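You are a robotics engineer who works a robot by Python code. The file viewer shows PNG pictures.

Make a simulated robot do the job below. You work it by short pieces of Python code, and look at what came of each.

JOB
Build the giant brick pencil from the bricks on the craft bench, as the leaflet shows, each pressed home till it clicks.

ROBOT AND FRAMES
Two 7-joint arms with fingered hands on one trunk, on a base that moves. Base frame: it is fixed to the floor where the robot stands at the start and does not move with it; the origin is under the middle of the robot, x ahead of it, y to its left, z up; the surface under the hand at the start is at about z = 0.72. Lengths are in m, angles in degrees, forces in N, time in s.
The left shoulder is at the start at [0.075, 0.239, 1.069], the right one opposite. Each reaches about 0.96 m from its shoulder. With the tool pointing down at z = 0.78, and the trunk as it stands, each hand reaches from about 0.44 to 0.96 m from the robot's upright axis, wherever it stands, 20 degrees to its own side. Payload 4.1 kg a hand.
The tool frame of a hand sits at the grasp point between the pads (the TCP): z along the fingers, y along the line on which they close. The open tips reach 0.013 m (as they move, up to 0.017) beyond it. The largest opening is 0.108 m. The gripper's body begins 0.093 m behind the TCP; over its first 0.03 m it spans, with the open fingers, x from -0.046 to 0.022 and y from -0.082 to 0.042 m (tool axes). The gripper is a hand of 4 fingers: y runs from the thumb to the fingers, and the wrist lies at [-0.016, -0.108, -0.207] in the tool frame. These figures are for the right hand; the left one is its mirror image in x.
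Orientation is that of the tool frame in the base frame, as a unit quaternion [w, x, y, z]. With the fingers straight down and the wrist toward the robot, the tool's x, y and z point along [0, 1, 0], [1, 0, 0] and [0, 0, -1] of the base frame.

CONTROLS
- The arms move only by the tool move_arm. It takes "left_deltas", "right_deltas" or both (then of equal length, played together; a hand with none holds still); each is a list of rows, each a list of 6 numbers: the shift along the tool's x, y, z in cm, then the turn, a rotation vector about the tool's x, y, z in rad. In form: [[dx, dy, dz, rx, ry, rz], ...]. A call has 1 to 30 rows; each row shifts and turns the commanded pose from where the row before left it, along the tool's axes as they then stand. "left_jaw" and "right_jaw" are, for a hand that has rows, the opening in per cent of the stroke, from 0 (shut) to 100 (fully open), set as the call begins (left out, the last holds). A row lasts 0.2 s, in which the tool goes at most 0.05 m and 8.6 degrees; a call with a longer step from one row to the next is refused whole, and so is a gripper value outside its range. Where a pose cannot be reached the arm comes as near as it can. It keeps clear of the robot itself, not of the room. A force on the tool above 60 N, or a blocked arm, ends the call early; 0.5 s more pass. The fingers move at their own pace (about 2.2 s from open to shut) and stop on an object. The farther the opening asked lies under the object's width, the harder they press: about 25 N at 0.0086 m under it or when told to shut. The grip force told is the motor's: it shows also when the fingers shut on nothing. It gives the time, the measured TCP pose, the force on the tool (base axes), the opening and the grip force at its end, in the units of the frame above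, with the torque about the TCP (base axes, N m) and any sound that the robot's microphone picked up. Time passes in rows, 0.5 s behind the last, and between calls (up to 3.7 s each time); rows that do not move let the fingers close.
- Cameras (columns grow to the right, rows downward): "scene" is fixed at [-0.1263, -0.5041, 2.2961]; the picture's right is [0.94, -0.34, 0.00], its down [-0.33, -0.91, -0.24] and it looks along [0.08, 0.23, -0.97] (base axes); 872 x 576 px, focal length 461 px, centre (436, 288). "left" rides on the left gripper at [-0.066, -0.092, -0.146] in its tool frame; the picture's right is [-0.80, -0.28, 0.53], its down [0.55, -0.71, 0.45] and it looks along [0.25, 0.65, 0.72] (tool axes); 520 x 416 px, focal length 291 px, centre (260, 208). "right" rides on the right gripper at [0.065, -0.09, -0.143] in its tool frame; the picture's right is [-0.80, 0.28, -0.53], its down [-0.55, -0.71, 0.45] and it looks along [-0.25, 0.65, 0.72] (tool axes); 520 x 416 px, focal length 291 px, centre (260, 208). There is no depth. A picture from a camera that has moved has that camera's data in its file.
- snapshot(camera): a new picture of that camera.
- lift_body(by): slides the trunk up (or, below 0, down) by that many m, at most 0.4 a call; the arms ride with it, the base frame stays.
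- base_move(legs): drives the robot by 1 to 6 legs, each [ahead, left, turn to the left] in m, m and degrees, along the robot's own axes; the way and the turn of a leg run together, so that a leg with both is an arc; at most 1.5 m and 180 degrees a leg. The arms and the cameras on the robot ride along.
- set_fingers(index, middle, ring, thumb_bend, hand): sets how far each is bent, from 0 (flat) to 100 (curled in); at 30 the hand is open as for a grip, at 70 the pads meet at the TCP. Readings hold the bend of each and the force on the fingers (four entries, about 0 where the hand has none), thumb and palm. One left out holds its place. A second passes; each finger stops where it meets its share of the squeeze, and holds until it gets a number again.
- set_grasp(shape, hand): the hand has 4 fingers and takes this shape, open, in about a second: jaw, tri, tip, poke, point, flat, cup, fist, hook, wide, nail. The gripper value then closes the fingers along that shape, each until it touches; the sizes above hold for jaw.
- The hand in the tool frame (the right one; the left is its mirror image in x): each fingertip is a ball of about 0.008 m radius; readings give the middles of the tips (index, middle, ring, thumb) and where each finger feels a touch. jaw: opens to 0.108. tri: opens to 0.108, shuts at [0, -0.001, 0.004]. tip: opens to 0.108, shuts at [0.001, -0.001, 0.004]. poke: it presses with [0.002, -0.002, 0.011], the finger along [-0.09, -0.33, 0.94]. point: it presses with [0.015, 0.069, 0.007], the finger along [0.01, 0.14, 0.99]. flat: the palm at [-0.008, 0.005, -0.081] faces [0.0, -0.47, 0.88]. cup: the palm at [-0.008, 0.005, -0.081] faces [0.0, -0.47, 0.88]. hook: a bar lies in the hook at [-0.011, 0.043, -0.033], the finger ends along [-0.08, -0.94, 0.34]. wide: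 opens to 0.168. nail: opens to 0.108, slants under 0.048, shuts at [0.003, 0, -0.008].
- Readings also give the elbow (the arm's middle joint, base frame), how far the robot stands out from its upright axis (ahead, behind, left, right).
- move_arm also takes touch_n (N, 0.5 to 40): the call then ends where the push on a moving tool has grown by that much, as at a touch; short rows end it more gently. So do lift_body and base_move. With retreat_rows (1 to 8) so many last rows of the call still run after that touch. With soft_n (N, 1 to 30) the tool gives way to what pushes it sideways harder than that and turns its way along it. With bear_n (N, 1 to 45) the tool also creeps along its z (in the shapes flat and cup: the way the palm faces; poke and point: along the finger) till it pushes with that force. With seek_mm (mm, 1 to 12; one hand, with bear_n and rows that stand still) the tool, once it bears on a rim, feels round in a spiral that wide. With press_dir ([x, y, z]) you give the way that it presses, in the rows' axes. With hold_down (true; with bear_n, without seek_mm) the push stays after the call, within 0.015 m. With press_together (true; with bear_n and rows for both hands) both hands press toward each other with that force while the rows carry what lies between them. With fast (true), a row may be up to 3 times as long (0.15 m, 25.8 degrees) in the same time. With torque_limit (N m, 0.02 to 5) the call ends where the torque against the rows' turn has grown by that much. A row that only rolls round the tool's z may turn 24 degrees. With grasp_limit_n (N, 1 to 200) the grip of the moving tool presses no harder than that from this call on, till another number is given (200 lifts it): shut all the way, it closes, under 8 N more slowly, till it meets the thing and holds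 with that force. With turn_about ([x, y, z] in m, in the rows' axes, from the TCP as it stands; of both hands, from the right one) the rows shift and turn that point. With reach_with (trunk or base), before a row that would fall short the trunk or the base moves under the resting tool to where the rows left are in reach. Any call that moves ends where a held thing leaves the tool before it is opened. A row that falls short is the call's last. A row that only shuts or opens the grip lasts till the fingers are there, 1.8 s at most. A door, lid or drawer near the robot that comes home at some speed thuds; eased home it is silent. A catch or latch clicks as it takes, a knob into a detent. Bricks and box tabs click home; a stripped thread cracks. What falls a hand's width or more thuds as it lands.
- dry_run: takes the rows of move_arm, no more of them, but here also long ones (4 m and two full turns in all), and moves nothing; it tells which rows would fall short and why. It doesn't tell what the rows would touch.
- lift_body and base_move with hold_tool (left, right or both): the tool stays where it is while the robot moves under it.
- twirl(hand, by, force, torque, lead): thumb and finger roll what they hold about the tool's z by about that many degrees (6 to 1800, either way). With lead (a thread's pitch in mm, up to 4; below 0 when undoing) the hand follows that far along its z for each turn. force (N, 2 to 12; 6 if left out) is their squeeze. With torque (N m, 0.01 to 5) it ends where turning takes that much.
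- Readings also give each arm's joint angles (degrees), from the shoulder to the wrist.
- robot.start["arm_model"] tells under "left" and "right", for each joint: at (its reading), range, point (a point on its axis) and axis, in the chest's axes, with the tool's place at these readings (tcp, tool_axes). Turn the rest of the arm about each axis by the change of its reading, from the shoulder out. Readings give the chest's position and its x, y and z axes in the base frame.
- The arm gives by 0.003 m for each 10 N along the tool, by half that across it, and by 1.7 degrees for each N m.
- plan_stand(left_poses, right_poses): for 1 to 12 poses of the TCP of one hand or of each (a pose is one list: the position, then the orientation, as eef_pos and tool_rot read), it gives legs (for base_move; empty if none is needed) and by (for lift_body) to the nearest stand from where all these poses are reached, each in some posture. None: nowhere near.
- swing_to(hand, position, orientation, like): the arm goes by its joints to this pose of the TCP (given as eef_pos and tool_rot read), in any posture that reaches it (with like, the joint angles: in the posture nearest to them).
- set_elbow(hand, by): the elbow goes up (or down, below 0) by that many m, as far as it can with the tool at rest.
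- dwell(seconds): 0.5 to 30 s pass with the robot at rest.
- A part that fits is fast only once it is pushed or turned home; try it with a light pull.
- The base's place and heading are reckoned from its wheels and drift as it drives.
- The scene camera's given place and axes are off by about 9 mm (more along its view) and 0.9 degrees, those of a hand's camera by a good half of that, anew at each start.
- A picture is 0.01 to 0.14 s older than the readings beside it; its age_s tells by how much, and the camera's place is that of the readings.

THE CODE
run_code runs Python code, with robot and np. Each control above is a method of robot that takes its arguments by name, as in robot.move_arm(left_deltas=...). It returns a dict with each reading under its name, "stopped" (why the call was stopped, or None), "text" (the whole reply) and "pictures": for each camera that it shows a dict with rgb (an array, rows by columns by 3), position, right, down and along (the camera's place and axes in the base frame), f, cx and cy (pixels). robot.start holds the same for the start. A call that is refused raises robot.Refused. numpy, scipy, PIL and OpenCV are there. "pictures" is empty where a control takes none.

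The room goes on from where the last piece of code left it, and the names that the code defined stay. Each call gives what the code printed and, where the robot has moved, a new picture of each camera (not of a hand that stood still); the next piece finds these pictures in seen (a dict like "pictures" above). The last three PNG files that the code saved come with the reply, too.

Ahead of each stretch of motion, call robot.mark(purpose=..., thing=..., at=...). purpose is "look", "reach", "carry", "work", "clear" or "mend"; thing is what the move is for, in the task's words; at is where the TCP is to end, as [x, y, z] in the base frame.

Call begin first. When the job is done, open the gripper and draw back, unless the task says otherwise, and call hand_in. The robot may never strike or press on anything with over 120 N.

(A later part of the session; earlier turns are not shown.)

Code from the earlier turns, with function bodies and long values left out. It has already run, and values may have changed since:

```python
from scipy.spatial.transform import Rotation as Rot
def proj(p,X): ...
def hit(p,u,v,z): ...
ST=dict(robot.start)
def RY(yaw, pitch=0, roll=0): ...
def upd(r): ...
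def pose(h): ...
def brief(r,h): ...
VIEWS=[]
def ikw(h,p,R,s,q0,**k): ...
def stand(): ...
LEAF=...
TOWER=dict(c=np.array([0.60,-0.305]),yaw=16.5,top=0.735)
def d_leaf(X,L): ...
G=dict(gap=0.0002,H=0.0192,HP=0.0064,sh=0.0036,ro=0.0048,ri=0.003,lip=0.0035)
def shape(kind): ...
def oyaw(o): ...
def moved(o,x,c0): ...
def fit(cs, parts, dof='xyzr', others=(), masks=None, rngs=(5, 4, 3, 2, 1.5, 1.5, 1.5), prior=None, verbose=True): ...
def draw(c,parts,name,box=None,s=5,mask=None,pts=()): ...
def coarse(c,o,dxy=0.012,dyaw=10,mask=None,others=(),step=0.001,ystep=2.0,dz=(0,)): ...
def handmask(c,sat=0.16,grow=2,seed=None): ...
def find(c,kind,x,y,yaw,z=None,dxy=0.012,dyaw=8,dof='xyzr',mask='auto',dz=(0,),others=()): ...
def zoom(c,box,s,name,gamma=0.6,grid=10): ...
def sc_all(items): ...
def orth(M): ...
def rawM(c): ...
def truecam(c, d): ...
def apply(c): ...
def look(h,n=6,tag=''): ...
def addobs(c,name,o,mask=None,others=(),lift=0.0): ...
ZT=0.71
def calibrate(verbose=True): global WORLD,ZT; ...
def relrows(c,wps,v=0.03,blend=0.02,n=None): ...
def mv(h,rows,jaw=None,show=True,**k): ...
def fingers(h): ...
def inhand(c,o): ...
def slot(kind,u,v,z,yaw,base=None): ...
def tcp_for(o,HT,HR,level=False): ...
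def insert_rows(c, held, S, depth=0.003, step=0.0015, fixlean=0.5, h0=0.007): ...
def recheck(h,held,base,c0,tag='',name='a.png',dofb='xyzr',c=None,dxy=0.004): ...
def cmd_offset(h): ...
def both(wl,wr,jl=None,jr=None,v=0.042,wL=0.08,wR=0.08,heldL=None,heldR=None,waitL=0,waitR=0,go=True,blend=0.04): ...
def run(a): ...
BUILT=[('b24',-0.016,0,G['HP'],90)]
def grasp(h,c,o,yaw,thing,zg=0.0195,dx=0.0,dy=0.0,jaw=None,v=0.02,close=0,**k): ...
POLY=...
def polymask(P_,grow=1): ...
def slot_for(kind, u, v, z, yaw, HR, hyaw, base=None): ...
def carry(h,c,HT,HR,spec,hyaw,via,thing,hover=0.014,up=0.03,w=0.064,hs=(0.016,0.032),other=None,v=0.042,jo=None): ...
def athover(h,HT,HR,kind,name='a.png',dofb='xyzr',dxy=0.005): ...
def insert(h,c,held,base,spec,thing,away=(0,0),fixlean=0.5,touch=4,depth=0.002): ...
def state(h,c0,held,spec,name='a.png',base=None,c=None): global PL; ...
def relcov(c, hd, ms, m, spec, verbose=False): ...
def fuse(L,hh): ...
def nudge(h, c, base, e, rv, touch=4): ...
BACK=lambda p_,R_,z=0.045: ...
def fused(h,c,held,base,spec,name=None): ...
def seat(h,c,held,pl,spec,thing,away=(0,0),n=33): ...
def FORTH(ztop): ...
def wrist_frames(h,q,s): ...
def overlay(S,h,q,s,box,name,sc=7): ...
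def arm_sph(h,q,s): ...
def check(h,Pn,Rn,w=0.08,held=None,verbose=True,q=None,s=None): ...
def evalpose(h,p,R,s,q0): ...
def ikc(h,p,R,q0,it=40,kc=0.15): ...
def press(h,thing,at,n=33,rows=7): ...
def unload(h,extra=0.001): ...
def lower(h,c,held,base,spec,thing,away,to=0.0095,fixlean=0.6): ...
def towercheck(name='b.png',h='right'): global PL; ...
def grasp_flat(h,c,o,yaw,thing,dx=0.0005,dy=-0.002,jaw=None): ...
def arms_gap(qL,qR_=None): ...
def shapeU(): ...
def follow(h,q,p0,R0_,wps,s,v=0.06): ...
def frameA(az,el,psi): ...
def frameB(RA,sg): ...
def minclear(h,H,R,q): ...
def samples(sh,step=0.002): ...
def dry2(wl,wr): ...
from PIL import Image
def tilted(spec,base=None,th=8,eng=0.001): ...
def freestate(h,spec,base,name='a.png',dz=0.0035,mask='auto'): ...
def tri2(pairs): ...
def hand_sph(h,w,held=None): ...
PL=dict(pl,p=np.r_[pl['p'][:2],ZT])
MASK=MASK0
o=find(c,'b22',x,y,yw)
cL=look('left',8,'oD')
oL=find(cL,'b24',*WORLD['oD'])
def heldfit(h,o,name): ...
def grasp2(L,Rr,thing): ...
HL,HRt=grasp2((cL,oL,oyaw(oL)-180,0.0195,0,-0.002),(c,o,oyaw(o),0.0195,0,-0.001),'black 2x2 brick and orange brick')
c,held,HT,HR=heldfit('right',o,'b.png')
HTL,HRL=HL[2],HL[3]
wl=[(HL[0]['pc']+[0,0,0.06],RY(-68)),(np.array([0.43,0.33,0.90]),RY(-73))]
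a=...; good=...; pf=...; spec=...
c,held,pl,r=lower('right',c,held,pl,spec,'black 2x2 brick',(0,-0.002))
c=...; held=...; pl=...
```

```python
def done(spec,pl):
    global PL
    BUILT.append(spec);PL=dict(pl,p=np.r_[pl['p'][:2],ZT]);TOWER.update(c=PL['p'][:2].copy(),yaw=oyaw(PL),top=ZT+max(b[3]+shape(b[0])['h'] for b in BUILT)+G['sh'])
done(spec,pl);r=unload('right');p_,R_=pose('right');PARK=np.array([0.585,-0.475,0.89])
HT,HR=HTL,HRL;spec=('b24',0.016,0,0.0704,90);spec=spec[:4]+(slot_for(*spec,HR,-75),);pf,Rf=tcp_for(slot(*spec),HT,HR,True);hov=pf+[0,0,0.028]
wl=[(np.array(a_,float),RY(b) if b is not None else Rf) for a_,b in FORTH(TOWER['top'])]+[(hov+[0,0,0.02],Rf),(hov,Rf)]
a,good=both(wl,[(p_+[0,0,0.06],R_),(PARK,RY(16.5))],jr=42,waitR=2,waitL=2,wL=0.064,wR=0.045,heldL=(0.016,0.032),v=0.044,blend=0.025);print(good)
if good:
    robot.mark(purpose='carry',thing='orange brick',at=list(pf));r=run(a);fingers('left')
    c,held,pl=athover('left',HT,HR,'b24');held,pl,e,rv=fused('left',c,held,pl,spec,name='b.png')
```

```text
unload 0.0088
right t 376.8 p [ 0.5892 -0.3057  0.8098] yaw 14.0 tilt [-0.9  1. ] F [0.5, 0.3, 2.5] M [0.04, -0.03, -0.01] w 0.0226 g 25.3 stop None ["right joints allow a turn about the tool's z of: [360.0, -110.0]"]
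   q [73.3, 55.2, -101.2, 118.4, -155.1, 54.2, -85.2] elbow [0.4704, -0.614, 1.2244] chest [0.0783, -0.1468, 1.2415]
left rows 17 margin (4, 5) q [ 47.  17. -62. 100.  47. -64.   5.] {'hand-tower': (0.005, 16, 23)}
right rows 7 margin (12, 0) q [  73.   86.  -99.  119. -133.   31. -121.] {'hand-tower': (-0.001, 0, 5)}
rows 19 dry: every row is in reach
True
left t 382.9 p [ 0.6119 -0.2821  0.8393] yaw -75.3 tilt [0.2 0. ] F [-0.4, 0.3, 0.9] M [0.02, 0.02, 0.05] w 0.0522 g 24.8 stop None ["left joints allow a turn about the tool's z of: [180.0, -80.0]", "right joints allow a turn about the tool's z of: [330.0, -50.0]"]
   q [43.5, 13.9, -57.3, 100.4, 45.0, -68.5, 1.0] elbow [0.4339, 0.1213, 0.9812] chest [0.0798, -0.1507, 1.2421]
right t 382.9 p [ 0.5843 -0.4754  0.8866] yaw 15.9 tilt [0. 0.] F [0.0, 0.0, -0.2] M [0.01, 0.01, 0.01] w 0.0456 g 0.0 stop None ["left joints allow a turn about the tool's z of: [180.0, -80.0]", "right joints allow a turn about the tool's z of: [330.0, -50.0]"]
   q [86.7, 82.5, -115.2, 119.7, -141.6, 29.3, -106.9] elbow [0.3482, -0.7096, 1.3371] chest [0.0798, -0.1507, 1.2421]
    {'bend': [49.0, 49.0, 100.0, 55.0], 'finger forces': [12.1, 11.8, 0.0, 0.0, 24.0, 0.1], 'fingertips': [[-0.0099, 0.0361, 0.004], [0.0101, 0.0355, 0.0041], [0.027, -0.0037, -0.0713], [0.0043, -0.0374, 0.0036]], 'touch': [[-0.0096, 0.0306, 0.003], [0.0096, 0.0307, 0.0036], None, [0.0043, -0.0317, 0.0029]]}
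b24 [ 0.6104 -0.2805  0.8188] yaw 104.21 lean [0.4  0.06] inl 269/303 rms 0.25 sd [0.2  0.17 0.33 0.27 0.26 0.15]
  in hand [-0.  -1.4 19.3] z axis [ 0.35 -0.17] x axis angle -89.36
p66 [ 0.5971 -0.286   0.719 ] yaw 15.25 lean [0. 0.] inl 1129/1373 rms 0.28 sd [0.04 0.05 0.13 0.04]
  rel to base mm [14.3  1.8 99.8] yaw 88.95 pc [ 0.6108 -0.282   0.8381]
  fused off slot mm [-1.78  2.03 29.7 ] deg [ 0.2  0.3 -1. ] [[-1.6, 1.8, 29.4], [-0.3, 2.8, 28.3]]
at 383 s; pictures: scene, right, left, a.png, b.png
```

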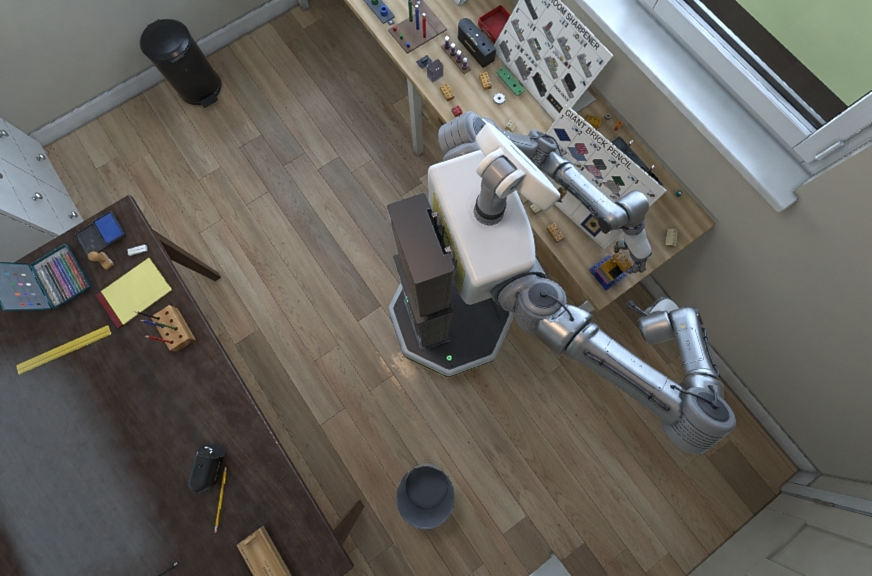

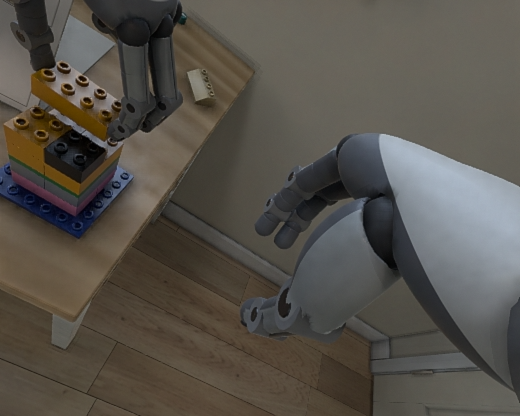

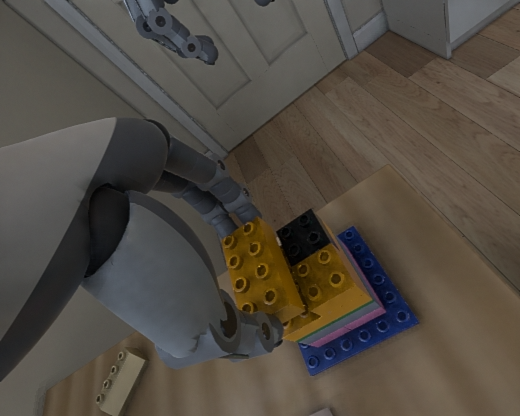

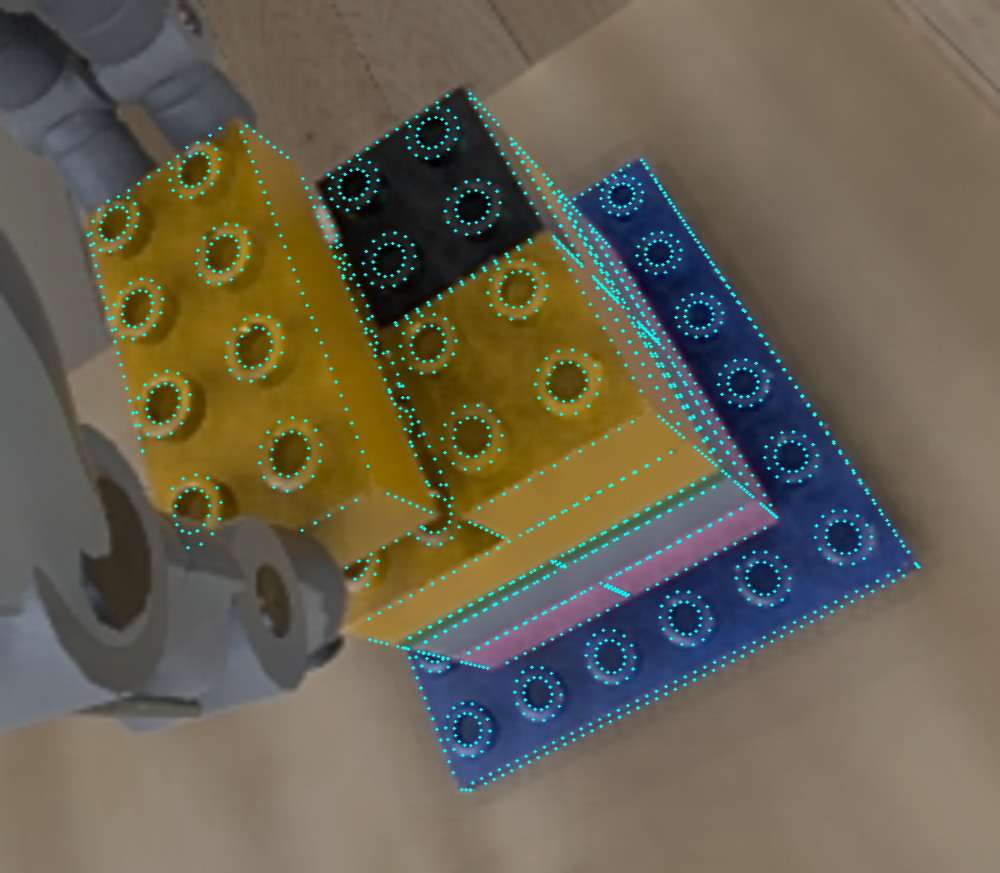

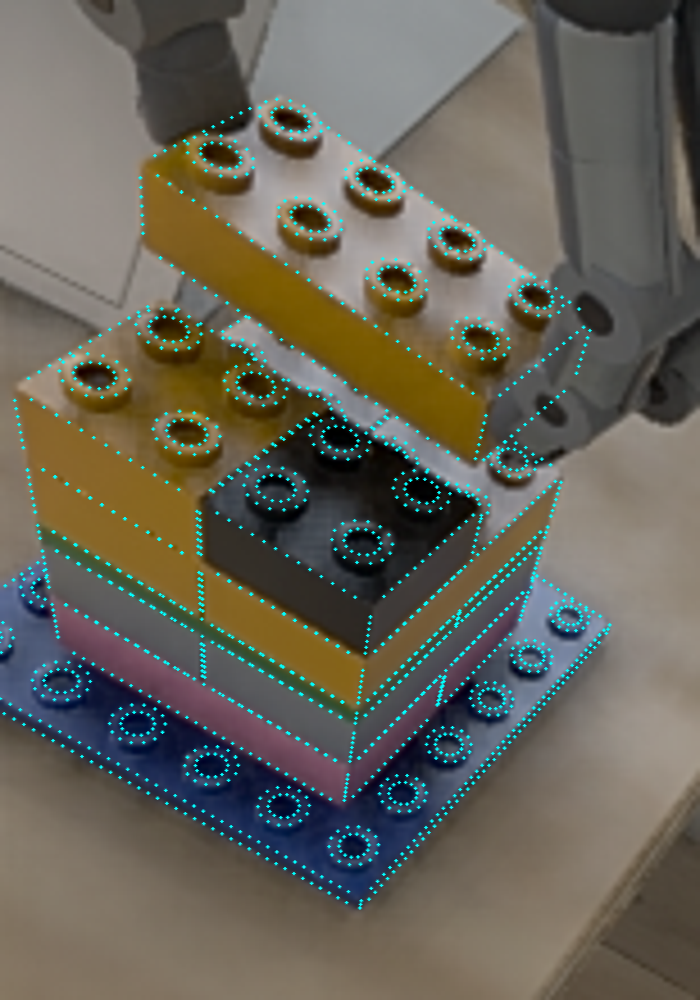

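```python
c,held,pl,r=lower('left',c,held,pl,spec,'orange brick',(0.002,0))
if not r['stopped']:
    c,held,pl,clk=seat('left',c,held,pl,spec,'orange brick');print('click',clk)
```

```text
left t 384.4 p [ 0.6165 -0.2819  0.8184] yaw -74.3 tilt [-0.   0.3] F [0.4, -0.1, 0.5] M [-0.03, 0.03, 0.02] w 0.0522 g 25.5 stop None ["left joints allow a turn about the tool's z of: [170.0, -70.0]"]
   q [42.2, 13.3, -58.1, 97.8, 43.1, -66.0, 0.4] elbow [0.4251, 0.1206, 0.9726] chest [0.0797, -0.1508, 1.2421]
b24 [ 0.614  -0.2821  0.799 ] yaw 104.85 lean [0.07 0.03] inl 257/278 rms 0.25 sd [0.22 0.17 0.35 0.27 0.33 0.15]
  in hand [-0.5 -1.7 18.9] z axis [ 0.32 -0.04] x axis angle -89.04
p66 [ 0.5968 -0.2866  0.72  ] yaw 15.21 lean [0. 0.] inl 1108/1322 rms 0.28 sd [0.03 0.04 0.11 0.04]
  off slot mm [ 1.8 -0.2  8.6] deg [-0.   0.1 -0.4] pc [ 0.6149 -0.2836  0.8179]
  fused off slot mm [ 1.88 -0.2   8.53] deg [ 0.   0.1 -0.4] [[1.8, -0.1, 8.6], [2.2, -0.1, 8.2]]
  correction mm [-1.9 -0.3 -8.5] deg [ 0.   -0.03  0.42]
left t 386.7 p [ 0.6153 -0.284   0.8136] yaw -73.8 tilt [-0.   0.3] F [0.0, -0.5, -0.4] M [-0.07, 0.01, -0.03] w 0.0522 g 24.7 stop stopped in row 9 (left hand): the force on the tool changed by as much as was asked; the commanded pose now lies on the row's line, as far along as the tool got ["left joints allow a turn about the tool's z of: [130.0, -70.0]", "stopped in row 9 (left hand): the force on the tool changed by as much as was asked; the commanded pose now lies on the row's line, as far along as the tool got"]
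   q [41.7, 13.0, -58.4, 97.4, 42.4, -65.5, 0.7] elbow [0.422, 0.12, 0.971] chest [0.0797, -0.1508, 1.2421]
b24 [ 0.6121 -0.2823  0.7935] yaw 104.84 lean [0.5  0.56] inl 255/273 rms 0.23 sd [0.24 0.19 0.37 0.28 0.35 0.15]
  in hand [-0.7 -1.8 18.7] z axis [ 0.9  -0.37] x axis angle -88.59
p66 [ 0.5967 -0.2863  0.7196] yaw 15.19 lean [0. 0.] inl 1126/1310 rms 0.29 sd [0.03 0.04 0.1  0.04]
  off slot mm [-0.1 -0.1  3.5] deg [-0.4  0.6 -0.4] pc [ 0.6132 -0.2838  0.8122]
  fused off slot mm [ 0.07 -0.27  3.28] deg [-0.4  0.5 -0.3] [[0.1, -0.0, 3.5], [1.1, 0.4, 2.1]]
left t 388.6 p [ 0.614  -0.2855  0.8019] yaw -73.7 tilt [-0.3  0.6] F [-1.9, 2.0, 25.2] M [0.06, -0.02, 0.02] w 0.0534 g 25.0 stop None ["left joints allow a turn about the tool's z of: [110.0, -70.0]", 'heard: click']
   q [41.1, 12.5, -58.9, 95.6, 41.6, -63.7, -0.3] elbow [0.4189, 0.1141, 0.9672] chest [0.0749, -0.1483, 1.2429]
    {'bend': [50.0, 51.0, 100.0, 55.0], 'finger forces': [11.2, 13.5, 0.0, 0.1, 27.5, 0.1], 'fingertips': [[-0.0095, 0.0344, 0.0044], [0.0089, 0.0353, 0.0035], [0.027, -0.0037, -0.0713], [0.0038, -0.039, 0.0035]], 'touch': [[-0.0099, 0.03, 0.004], [0.0092, 0.0295, 0.0028], None, [0.0036, -0.0341, 0.0036]]}
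b24 [ 0.6118 -0.2821  0.7923] yaw 105.23 lean [ 0.67 -0.71] inl 196/228 rms 0.25 sd [0.37 0.28 0.52 0.37 0.38 0.2 ]
  in hand [-1.5 -4.8  9.6] z axis [1.17 1.25] x axis angle -88.89
p66 [ 0.5977 -0.2874  0.7204] yaw 15.20 lean [0. 0.] inl 1064/1233 rms 0.28 sd [0.03 0.04 0.1  0.04]
  off slot mm [-1.   1.4  1.6] deg [0.9 0.5 0. ] pc [ 0.6145 -0.2863  0.802 ]
click True
at 389 s; pictures: scene, left, a.png
```

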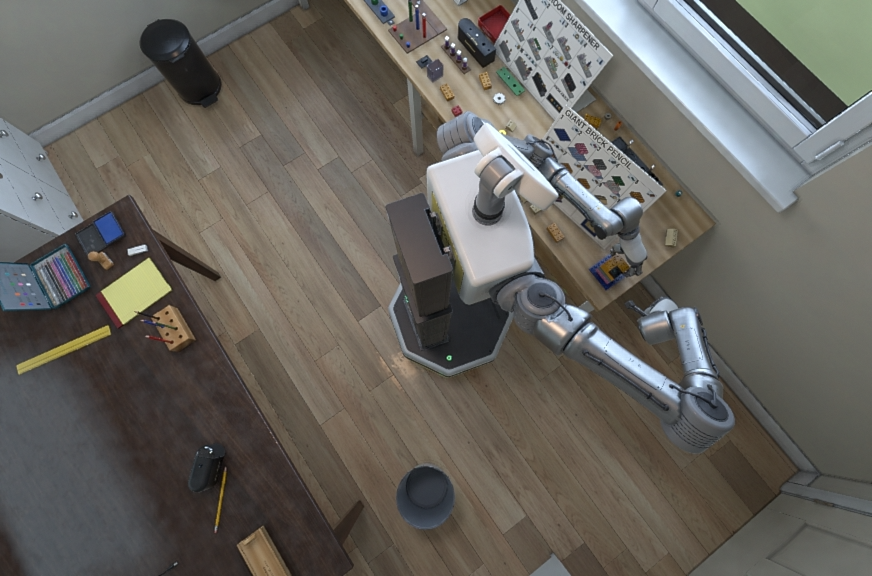

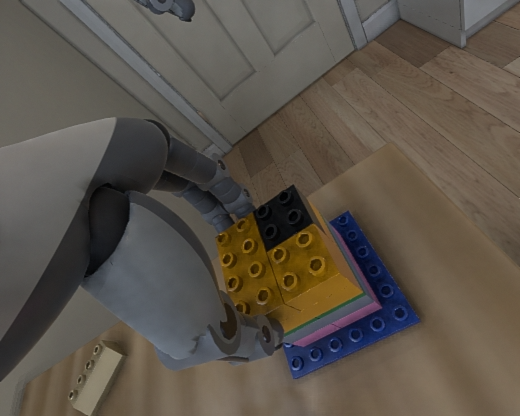

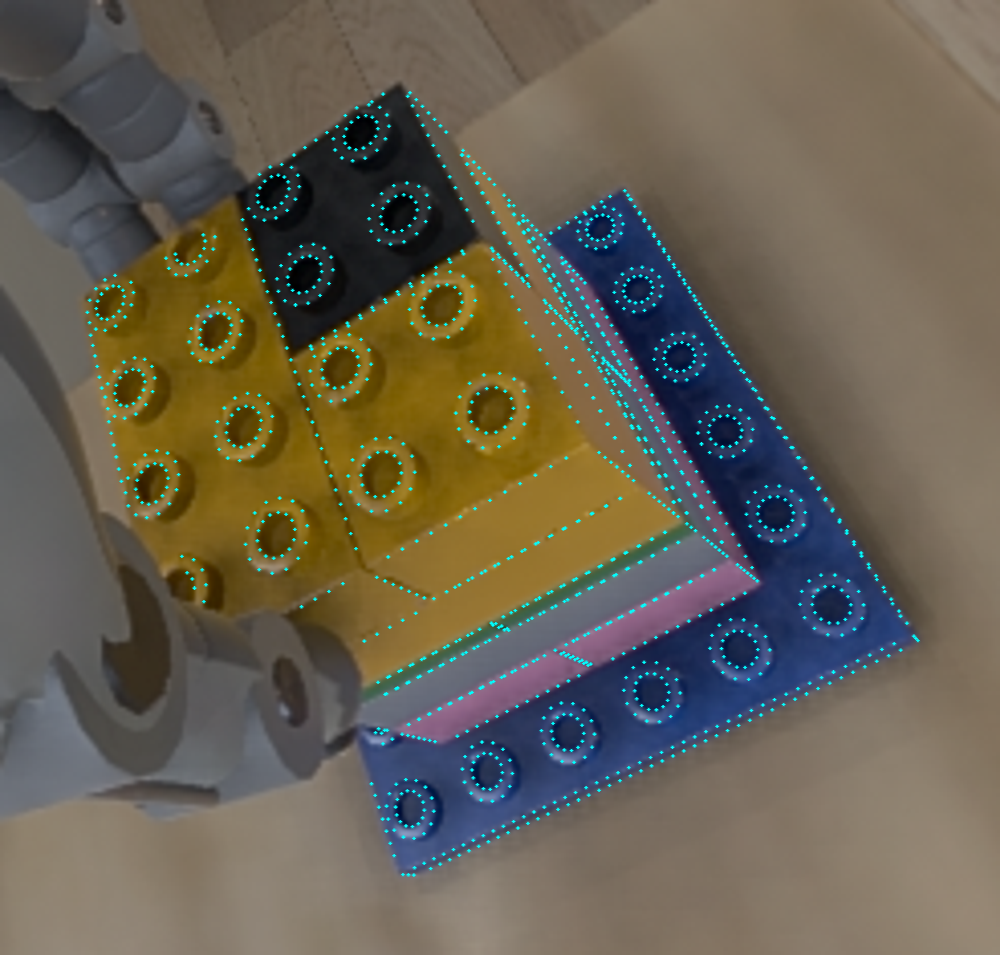

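```python
done(spec,pl); print({k:np.round(v,3).tolist() for k,v in LEAF.items()})
G0=np.array([0.794,0.282,ZT+0.01])
vs=[(v['id'],v['hand'],v['tag'],proj(v,G0)[0].round(0).tolist()) for v in VIEWS if 0<proj(v,G0)[0,0]<520 and 0<proj(v,G0)[0,1]<416 and (G0-v['position'])@v['along']>0 and v['hand']=='left'];print(vs)
sc=robot.snapshot(camera='scene')['pictures']['scene'];Image.fromarray(sc['rgb']).crop((510,40,700,230)).resize((1000,1000),Image.BICUBIC).save('c.png')
zoom(VIEWS[4],(0,0,520,416),2,'a.png',grid=0,gamma=0.8);zoom(VIEWS[1],(0,0,520,416),2,'b.png',grid=0,gamma=0.8)
```

```text
{'pencil': [[0.454, 0.177, 0.722], [0.622, -0.207, 0.722], [0.14, 0.062, 0.26]], 'sharp': [[0.56, 0.768, 0.722], [0.67, 0.314, 0.722], [0.153, 0.047, 0.258]]}
[(1, 'left', 'start', [364.0, 108.0]), (4, 'left', 'stand', [341.0, 230.0]), (12, 'left', 'pink2', [325.0, 70.0]), (14, 'left', 'the second pink brick held', [303.0, 26.0]), (21, 'left', 'gray1', [129.0, 163.0]), (23, 'left', 'the first grey brick held', [92.0, 140.0]), (49, 'left', 'green1 side', [98.0, 212.0]), (50, 'left', 'green1 nail', [74.0, 207.0]), (51, 'left', 'green1 held', [55.0, 196.0]), (52, 'left', 'green1 lifted', [78.0, 208.0]), (80, 'left', 'g2 on rest', [90.0, 198.0]), (81, 'left', 'g2 ends', [57.0, 192.0]), (82, 'left', 'g2 held', [57.0, 192.0]), (97, 'left', 'oC', [195.0, 179.0]), (99, 'left', 'oC', [195.0, 179.0]), (100, 'left', 'orange brick held', [154.0, 145.0]), (120, 'left', 'mid', [129.0, 285.0]), (128, 'left', 'oD', [94.0, 202.0]), (129, 'left', 'held', [57.0, 180.0])]
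at 389 s; pictures: c.png, a.png, b.png
```

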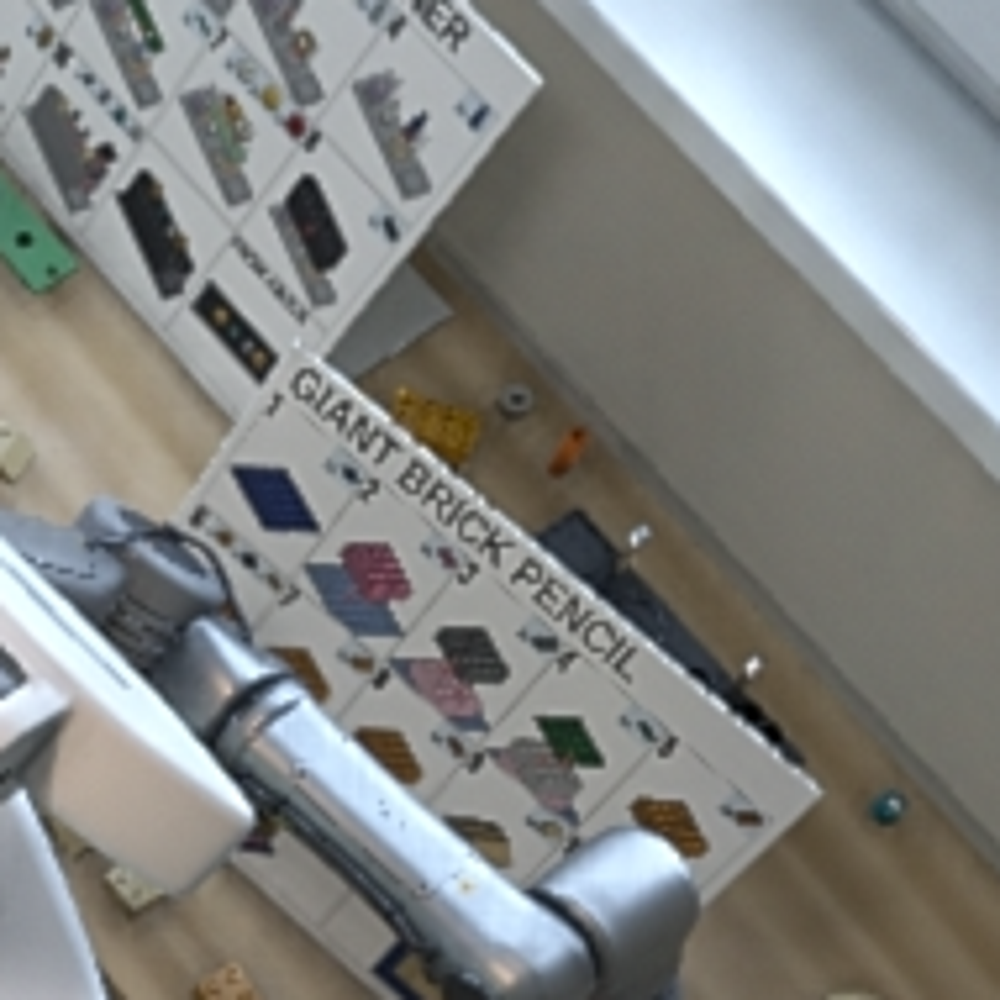

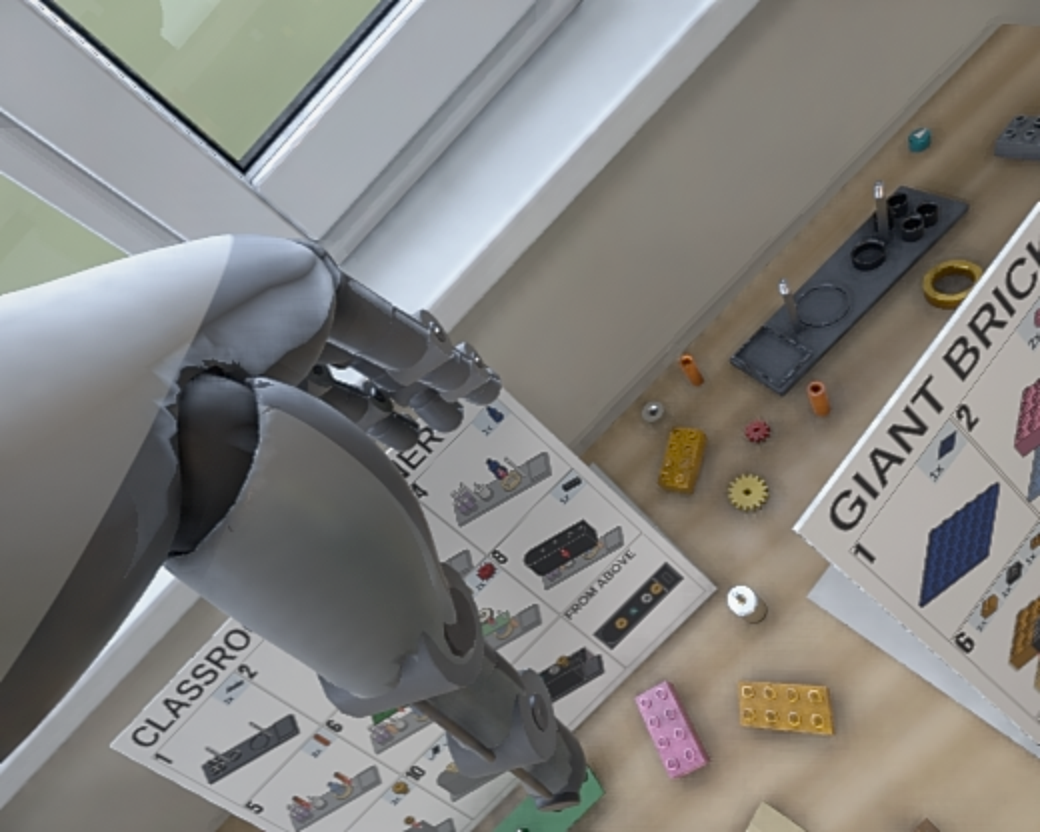

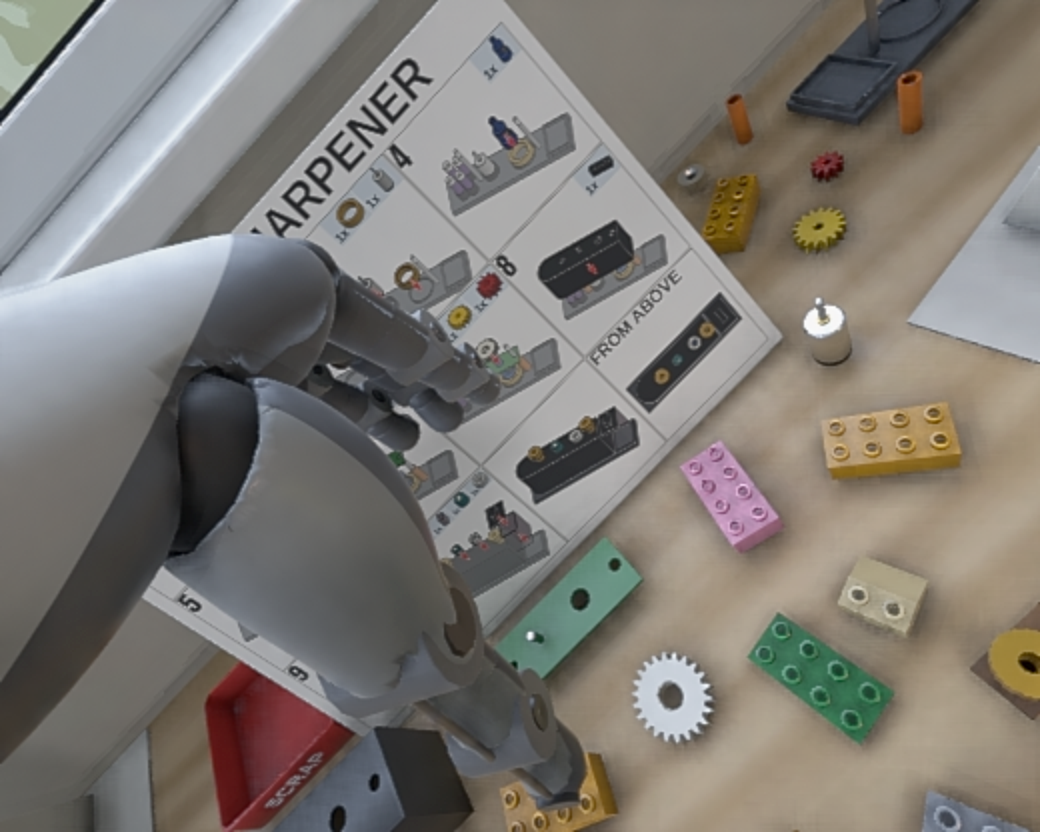

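```python
v4=VIEWS[4];v1=VIEWS[1]
for nm,uv,z in (('washer',(326,205.5),0.735),('tube1 base',(348,191),ZT),('tube2 base',(410,206),ZT),('red gear',(379,215.5),0.73),('yellow gear',(374,246),0.727),('sharp base corner',(295.5,231.5),ZT),('pencil base corner',(404,298),ZT)):
    X=hit(v4,*uv,z);print(nm,X.round(3),(RY(47).T@(X-np.array([0.794,0.282,ZT+0.0195]))*1e3).round(0))
print(tri2([(v4,(343,179.5)),(v1,(367.5,50))]),tri2([(v4,(408.5,193.5)),(v1,(455,38))]))
```

```text
washer [0.862 0.281 0.735] [-50.  46.   5.]
tube1 base [0.872 0.226 0.721] [-96.  12.  19.]
tube2 base [0.767 0.15  0.721] [ -70. -115.   19.]
red gear [0.778 0.206 0.73 ] [-40. -66.  10.]
yellow gear [0.731 0.246 0.727] [ 21. -69.  13.]
sharp base corner [0.857 0.371 0.721] [ 14. 108.  19.]
pencil base corner [0.629 0.254 0.721] [ 101. -133.   20.]
[0.87491195 0.22068993 0.76035686] [0.76592565 0.14609724 0.76588938]
at 389 s; pictures: none, as the robot has not moved
```

```python
LEAF['sharpB']=np.array([[0.74,0.823,0.722],[0.852,0.369,0.722],[-0.029,-0.008,0.258]]);LEAF['pencilB']=np.array([[0.629,0.254,0.722],[0.797,-0.13,0.722],[-0.035,-0.015,0.26]])
rng=np.random.default_rng(0)
def clear_of(h,q,s,p,R,w=0.05):
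    A=arm_sph(h,q,s);S=hand_sph(h,w);X=S[:,:3]@R.T+p
    ca={k:(d_leaf(A[:,:3],L)-A[:,3]) for k,L in LEAF.items()};chd={k:(d_leaf(X,L)-S[:,3]) for k,L in LEAF.items()}
    ka=min(ca,key=lambda k:ca[k].min());kh=min(chd,key=lambda k:chd[k].min())
    return (round(ca[ka].min()*1e3),ka,int(ca[ka].argmin())),(round(chd[kh].min()*1e3),kh,int(chd[kh].argmin()))
def family(h,p,R,s,n=14,w=0.05):
    out=[]
    for q0 in [[a,b,c_,80,d,-50,e] for a,b,c_,d,e in ((0,40,10,30,30),(20,40,-10,30,30),(30,60,-30,40,50),(50,70,-50,50,60),(60,80,-70,60,70),(80,70,-90,80,70),(10,20,30,0,10),(20,10,60,-20,0),(40,40,-30,40,50),(70,50,-70,70,60))]:
        q,e,m,pts=ikw(h,p,R,s,np.radians(q0),it=40,kc=0.0)
        if e<0.002:out.append((round(float(pts[4][2]),3),round(m),clear_of(h,q,s,p,R,w),np.degrees(q).round(0).astype(int).tolist(),pts[4].round(2).tolist()))
    return sorted(out,key=lambda o:o[0])
pG=np.array([0.794,0.282,ZT+0.0195]);s0=stand();print(s0)
for dz in (0,0.1,0.2):
    print('trunk +',dz)
    for o_ in family('left',pG,RY(47),(s0[0],s0[1],0,s0[3]+dz)):print('  ',o_)
print(robot.plan_stand(left_poses=[list(pG)+list(np.roll(Rot.from_matrix(RY(47)).as_quat(),1))])['text'])
```

```text
(0.07089999999999999, -0.1493, np.float64(-0.028647887369217372), 0.17489999999999983)
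trunk + 0
   (0.915, 41, ((-39, 'pencil', 7), (20, 'sharp', 17)), [30, 18, -7, 62, -10, -69, 59], [0.48, 0.18, 0.92])
   (0.919, 44, ((-40, 'pencilB', 5), (20, 'sharp', 17)), [30, 21, -13, 63, -6, -70, 63], [0.48, 0.2, 0.92])
   (0.919, 25, ((-39, 'pencil', 7), (20, 'sharp', 17)), [35, 2, 25, 58, -32, -62, 41], [0.5, 0.11, 0.92])
   (0.946, 17, ((-44, 'pencilB', 6), (20, 'sharp', 17)), [45, -6, 51, 56, -49, -53, 29], [0.53, 0.06, 0.95])
   (0.946, 45, ((-42, 'pencilB', 5), (20, 'sharp', 17)), [32, 33, -34, 67, 9, -70, 78], [0.48, 0.25, 0.95])
   (0.953, 45, ((-42, 'pencilB', 5), (20, 'sharp', 17)), [33, 35, -39, 67, 12, -70, 81], [0.48, 0.25, 0.95])
   (0.993, 49, ((-44, 'pencil', 7), (20, 'sharp', 17)), [40, 44, -60, 70, 23, -66, 94], [0.49, 0.29, 0.99])
   (1.031, 54, ((-43, 'pencilB', 6), (20, 'sharp', 17)), [49, 49, -79, 72, 32, -61, 105], [0.5, 0.3, 1.03])
   (1.031, 54, ((-43, 'pencilB', 6), (20, 'sharp', 17)), [49, 49, -79, 72, 32, -61, 105], [0.5, 0.3, 1.03])
   (1.07, 47, ((-37, 'pencilB', 6), (20, 'sharp', 17)), [60, 51, -100, 74, 39, -54, 117], [0.53, 0.3, 1.07])
trunk + 0.1
   (0.989, 36, ((-41, 'pencilB', 5), (20, 'sharp', 17)), [34, 14, -6, 38, -17, -50, 66], [0.48, 0.16, 0.99])
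   (0.991, 37, ((-42, 'pencilB', 5), (20, 'sharp', 17)), [33, 16, -13, 39, -12, -51, 70], [0.48, 0.17, 0.99])
   (0.995, 28, ((-34, 'pencilB', 5), (20, 'sharp', 17)), [38, 5, 26, 33, -40, -43, 55], [0.5, 0.12, 1.0])
   (1.003, 41, ((-44, 'pencilB', 5), (20, 'sharp', 17)), [34, 24, -36, 43, 3, -52, 81], [0.48, 0.21, 1.0])
   (1.007, 41, ((-44, 'pencilB', 5), (20, 'sharp', 17)), [35, 26, -40, 43, 6, -52, 83], [0.48, 0.22, 1.01])
   (1.011, 23, ((-36, 'pencilB', 6), (20, 'sharp', 17)), [43, 0, 52, 31, -61, -37, 49], [0.51, 0.09, 1.01])
   (1.031, 45, ((-42, 'pencilB', 5), (20, 'sharp', 17)), [39, 33, -62, 47, 19, -51, 95], [0.49, 0.24, 1.03])
   (1.056, 47, ((-39, 'pencil', 6), (20, 'sharp', 17)), [44, 37, -80, 49, 28, -49, 104], [0.5, 0.26, 1.06])
   (1.057, 48, ((-39, 'pencil', 6), (20, 'sharp', 17)), [45, 37, -81, 50, 28, -48, 105], [0.5, 0.26, 1.06])
   (1.085, 46, ((-43, 'pencilB', 6), (20, 'sharp', 17)), [52, 39, -101, 52, 37, -44, 116], [0.52, 0.26, 1.08])
trunk + 0.2
legs: [[0.075, 0.0, 0.0]]
by: 0.0
at 389 s; pictures: scene
```

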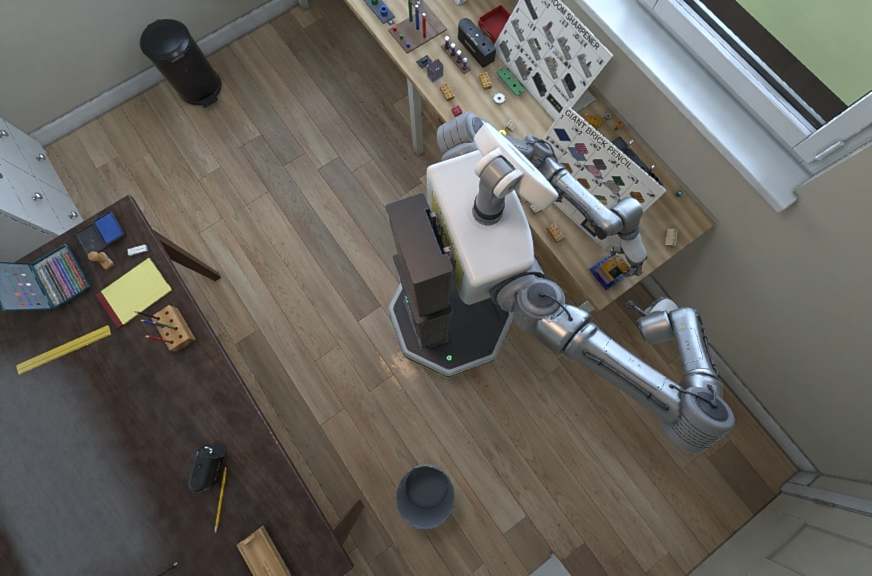

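```python
quat=lambda R:[float(x) for x in np.roll(Rot.from_matrix(R).as_quat(),1)]
for z in (1.7,1.8,1.9,2.0,2.1,2.2):
    t=robot.plan_stand(left_poses=[[0.35,0.2,z]+quat(RY(0,-90))]);print(z,t['text'].replace('\n',' '))
for z in (1.4,1.5,1.6,1.7,1.8,1.9):
    t=robot.plan_stand(left_poses=[[0.45,0.1,z]+quat(RY(0))]);print(z,t['text'].replace('\n',' '))
print({k:v for k,v in ST.items() if not k.startswith(('left','right')) and k not in('text','pictures')})
```

```text
1.7 legs: [] by: 0.0
1.8 legs: [] by: 0.0
1.9 legs: [] by: 0.0
2.0 legs: [] by: 0.1
2.1 legs: [[0.0, 0.075, 0.0]] by: 0.1
2.2 legs: None by: None
1.4 legs: [] by: 0.0
1.5 legs: [] by: 0.0
1.6 legs: [] by: 0.1
1.7 legs: [] by: 0.1
1.8 legs: [] by: 0.1
1.9 legs: None by: None
{'stopped': None, 'time_s': 388.6, 'trunk travel left (down, up)': [-0.749, 0.191], 'robot x, y, heading': [0.0736, -0.1478, -0.1], 'stands out': [0.596, 0.289, 0.328, 0.647], 'chest position': [0.0749, -0.1483, 1.2429], 'chest axes': [[1.0, -0.0005, -0.0013], [0.0005, 1.0, 0.0008], [0.0013, -0.0008, 1.0]], 'arm_model': {'left': {'at': [12.15, 70.23, 15.33, 131.85, 67.67, -94.63, 37.19], 'range': [[-66.0, 170.0], [-23.0, 147.0], [-147.0, 147.0], [2.0, 144.0], [-164.0, 164.0], [-115.0, 115.0], [-172.0, 172.0]], 'point': [[0.0663, 0.1645, 0.0007], [0.0709, 0.238, 0.0013], [0.0855, 0.3457, -0.036], [0.148, 0.5979, -0.1089], [0.2315, 0.5569, -0.0496], [0.3936, 0.4735, 0.0966], [0.427, 0.4735, 0.0528]], 'axis': [[0.001, -0.955, -0.2965], [0.9769, -0.0624, 0.2044], [-0.1277, -0.9374, 0.324], [0.4235, -0.3469, -0.8368], [-0.5829, 0.6027, -0.5449], [-0.4805, -0.7965, -0.367], [-0.606, -0.0009, 0.7955]], 'slides': [False, False, False, False, False, False, False], 'tcp': [0.503, 0.4575, -0.1098], 'tool_axes': [[-0.0004, 1.0, 0.0009], [1.0, 0.0004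, 0.0052], [0.0052, 0.0009, -1.0]]}, 'right': {'at': [90.87, 60.37, -56.53, 105.03, -106.01, 90.93, -117.12], 'range': [[-66.0, 170.0], [-23.0, 147.0], [-147.0, 147.0], [2.0, 144.0], [-164.0, 164.0], [-115.0, 115.0], [-172.0, 172.0]], 'point': [[0.0663, -0.1668, 0.0004], [0.0879, -0.2339, 0.0215], [0.1716, -0.3086, 0.0461], [0.3845, -0.4594, 0.1149], [0.4486, -0.3792, 0.1551], [0.4817, -0.1497, 0.1851], [0.5151, -0.1497, 0.1413]], 'axis': [[-0.001, -0.9556, 0.2945], [0.0185, -0.2945, -0.9555], [0.7284, -0.6506, 0.2147], [-0.3932, -0.1404, 0.9087], [0.353, 0.8895, 0.2902], [-0.7076, 0.4567, -0.5392], [0.6063, 0.0006, -0.7952]], 'slides': [False, False, False, False, False, False, False], 'tcp': [0.5911, -0.1334, -0.0213], 'tool_axes': [[0.0003, 1.0, 0.001], [1.0, -0.0004, 0.0057], [0.0057, 0.001, -1.0]]}}, 'stopped in row 8 (right hand)': "the force on the tool changed by as much as was asked; the commanded pose now lies on the row's line, as far along as the tool got", 'heard': 'click', 'stopped in row 12 (left hand)': "the force on the tool changed by as much as was asked; the commanded pose now lies on the row's line, as far along as the tool got", 'stopped in row 5 (left hand)': "the force on the tool changed by as much as was asked; the commanded pose now lies on the row's line, as far along as the tool got", 'stopped in row 9 (left hand)': "the force on the tool changed by as much as was asked; the commanded pose now lies on the row's line, as far along as the tool got", 'stopped in row 9 (right hand)': "the force on the tool changed by as much as was asked; the commanded pose now lies on the row's line, as far along as the tool got", 'stopped in row 7 (left hand)': "the force on the tool changed by as much as was asked; the commanded pose now lies on the row's line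, as far along as the tool got", 'stopped in row 6 (left hand)': 'the held thing left the tool; the commanded pose is now the measured one', 'stopped in row 13 (left hand)': 'the held thing left the tool; the commanded pose is now the measured one', 'stopped in row 5 (right hand)': "the force on the tool changed by as much as was asked; the commanded pose now lies on the row's line, as far along as the tool got", 'stopped in row 8 (left hand)': "the force on the tool changed by as much as was asked; the commanded pose now lies on the row's line, as far along as the tool got", 'stopped in row 3 (left hand)': "the force on the tool changed by as much as was asked; the commanded pose now lies on the row's line, as far along as the tool got", 'stopped in row 11 (left hand)': "the force on the tool changed by as much as was asked; the commanded pose now lies on the row's line, as far along as the tool got", 'taken': ''}
at 389 s; pictures: scene
```

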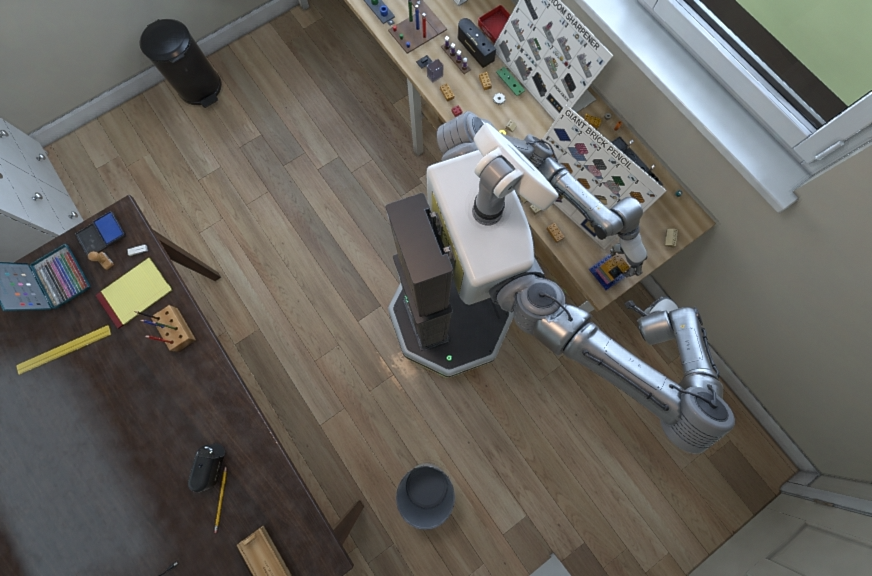

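```python
import time
t0=time.time();res=[]
seedsG=((20,40,-10,30,30),(40,40,-40,40,70),(60,60,-70,50,90),(80,60,-100,60,110))
def fam2(h,p,R,s):
    out=[]
    for a_,b_,c_,d_,e_ in seedsG:
        q,e,m,pts=ikw(h,p,R,s,np.radians([a_,b_,c_,70,d_,-50,e_]),it=25,kc=0.0)
        if e<0.002:out.append((clear_of(h,q,s,p,R)[0][0],round(m),np.degrees(q).round(0).astype(int).tolist(),pts[4].round(2).tolist()))
    return out
for hd_ in (0,-20):
  for by in (-0.15,0.0,0.15,0.3):
    for bu in (0.03,0.10,0.17):
      bx=(bu-0.284*by)/0.959
      for dz in (0,0.09,0.18):
        f=fam2('left',pG,RY(47),(bx,by,hd_,0.175+dz))
        if f:res.append((hd_,by,bu,dz,[ (x[0],x[1],x[3][2]) for x in f]))
print(time.time()-t0)
for r_ in res:
    if max(x[0] for x in r_[4])>5:print(r_)
```

```text
4.420193195343018
at 389 s; pictures: none, as the robot has not moved
```

```python
for r_ in sorted(res,key=lambda r:-max(x[0] for x in r[4]))[:8]:print(r_)
s=( (0.17-0.284*0.3)/0.959,0.3,-20,0.175+0.09)
for o_ in family('left',pG,RY(47),s):print(o_)
q,e,m,pts=ikw('left',pG,RY(47),s,np.radians([40,40,-40,70,40,-50,70]),it=30,kc=0);A=arm_sph('left',q,s);print(A[:8].round(3));print({k:((d_leaf(A[:8,:3],L)-A[:8,3])*1e3).round(0) for k,L in LEAF.items()})
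```

```text
(-20, -0.15, 0.17, 0.18, [(-43, 43, 1.0), (-44, 59, 1.06), (-24, 29, 1.12), (-7, 7, 1.16)])
(-20, -0.15, 0.17, 0.09, [(-43, 47, 0.95), (-39, 49, 1.03), (-24, 30, 1.11), (-10, 11, 1.15)])
(-20, 0.0, 0.17, 0.18, [(-43, 35, 0.99), (-34, 48, 1.03), (-26, 33, 1.09), (-12, 13, 1.14)])
(-20, 0.0, 0.17, 0.09, [(-40, 39, 0.93), (-32, 35, 0.99), (-26, 33, 1.07), (-13, 14, 1.12)])
(-20, -0.15, 0.1, 0.18, [(-43, 46, 1.0), (-39, 61, 1.05), (-28, 38, 1.11), (-15, 17, 1.15)])
(-20, -0.15, 0.17, 0, [(-43, 36, 0.9), (-34, 34, 1.01), (-25, 31, 1.1), (-15, 16, 1.14)])
(-20, 0.0, 0.17, 0, [(-36, 25, 0.87), (-31, 24, 0.96), (-26, 31, 1.05), (-16, 17, 1.11)])
(-20, 0.15, 0.17, 0, [(-42, 20, 0.87), (-31, 14, 0.93), (-27, 23, 1.01), (-16, 18, 1.08)])
(0.963, 17, ((-40, 'pencilB', 6), (20, 'sharp', 17)), [31, -6, -7, 47, -37, -76, 94], [0.49, 0.31, 0.96])
(0.963, 20, ((-43, 'pencilB', 6), (20, 'sharp', 17)), [31, -3, -15, 48, -30, -78, 97], [0.5, 0.32, 0.96])
(0.97, 30, ((-31, 'pencilB', 2), (20, 'sharp', 17)), [33, 7, -37, 53, -10, -84, 107], [0.53, 0.36, 0.97])
(0.975, 30, ((-31, 'pencilB', 2), (20, 'sharp', 17)), [34, 10, -44, 54, -4, -85, 110], [0.54, 0.37, 0.98])
(0.98, 5, ((-42, 'pencilB', 5), (20, 'sharp', 17)), [35, -18, 27, 44, -66, -64, 86], [0.48, 0.26, 0.98])
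(0.99, 2, ((-43, 'pencilB', 5), (20, 'sharp', 17)), [38, -21, 39, 43, -76, -60, 85], [0.48, 0.24, 0.99])
(1.003, 29, ((-31, 'pencilB', 2), (20, 'sharp', 17)), [40, 18, -64, 59, 15, -86, 122], [0.57, 0.39, 1.0])
(1.034, 32, ((-29, 'pencilB', 2), (20, 'sharp', 17)), [48, 23, -82, 63, 30, -83, 132], [0.6, 0.4, 1.03])
(1.035, 32, ((-29, 'pencilB', 2), (20, 'sharp', 17)), [48, 23, -82, 63, 30, -83, 133], [0.6, 0.4, 1.03])
(1.074, 29, ((-24, 'pencilB', 2), (20, 'sharp', 17)), [58, 25, -101, 66, 45, -76, 143], [0.62, 0.39, 1.07])
[[0.716 0.215 0.956 0.046]
 [0.69  0.207 0.939 0.044]
 [0.643 0.192 0.906 0.044]
 [0.654 0.195 0.914 0.042]
 [0.641 0.218 0.923 0.042]
 [0.628 0.242 0.931 0.042]
 [0.615 0.265 0.94  0.042]
 [0.601 0.288 0.949 0.042]]
{'pencil': array([57., 41., 15., 23., 17., 10.,  5., 14.]), 'sharp': array([103., 116., 137., 134., 128., 127., 130., 138.]), 'sharpB': array([135., 161., 208., 198., 192., 189., 189., 192.]), 'pencilB': array([ 49.,  22., -32., -16., -18., -20., -16.,   3.])}
at 389 s; pictures: none, as the robot has not moved
```

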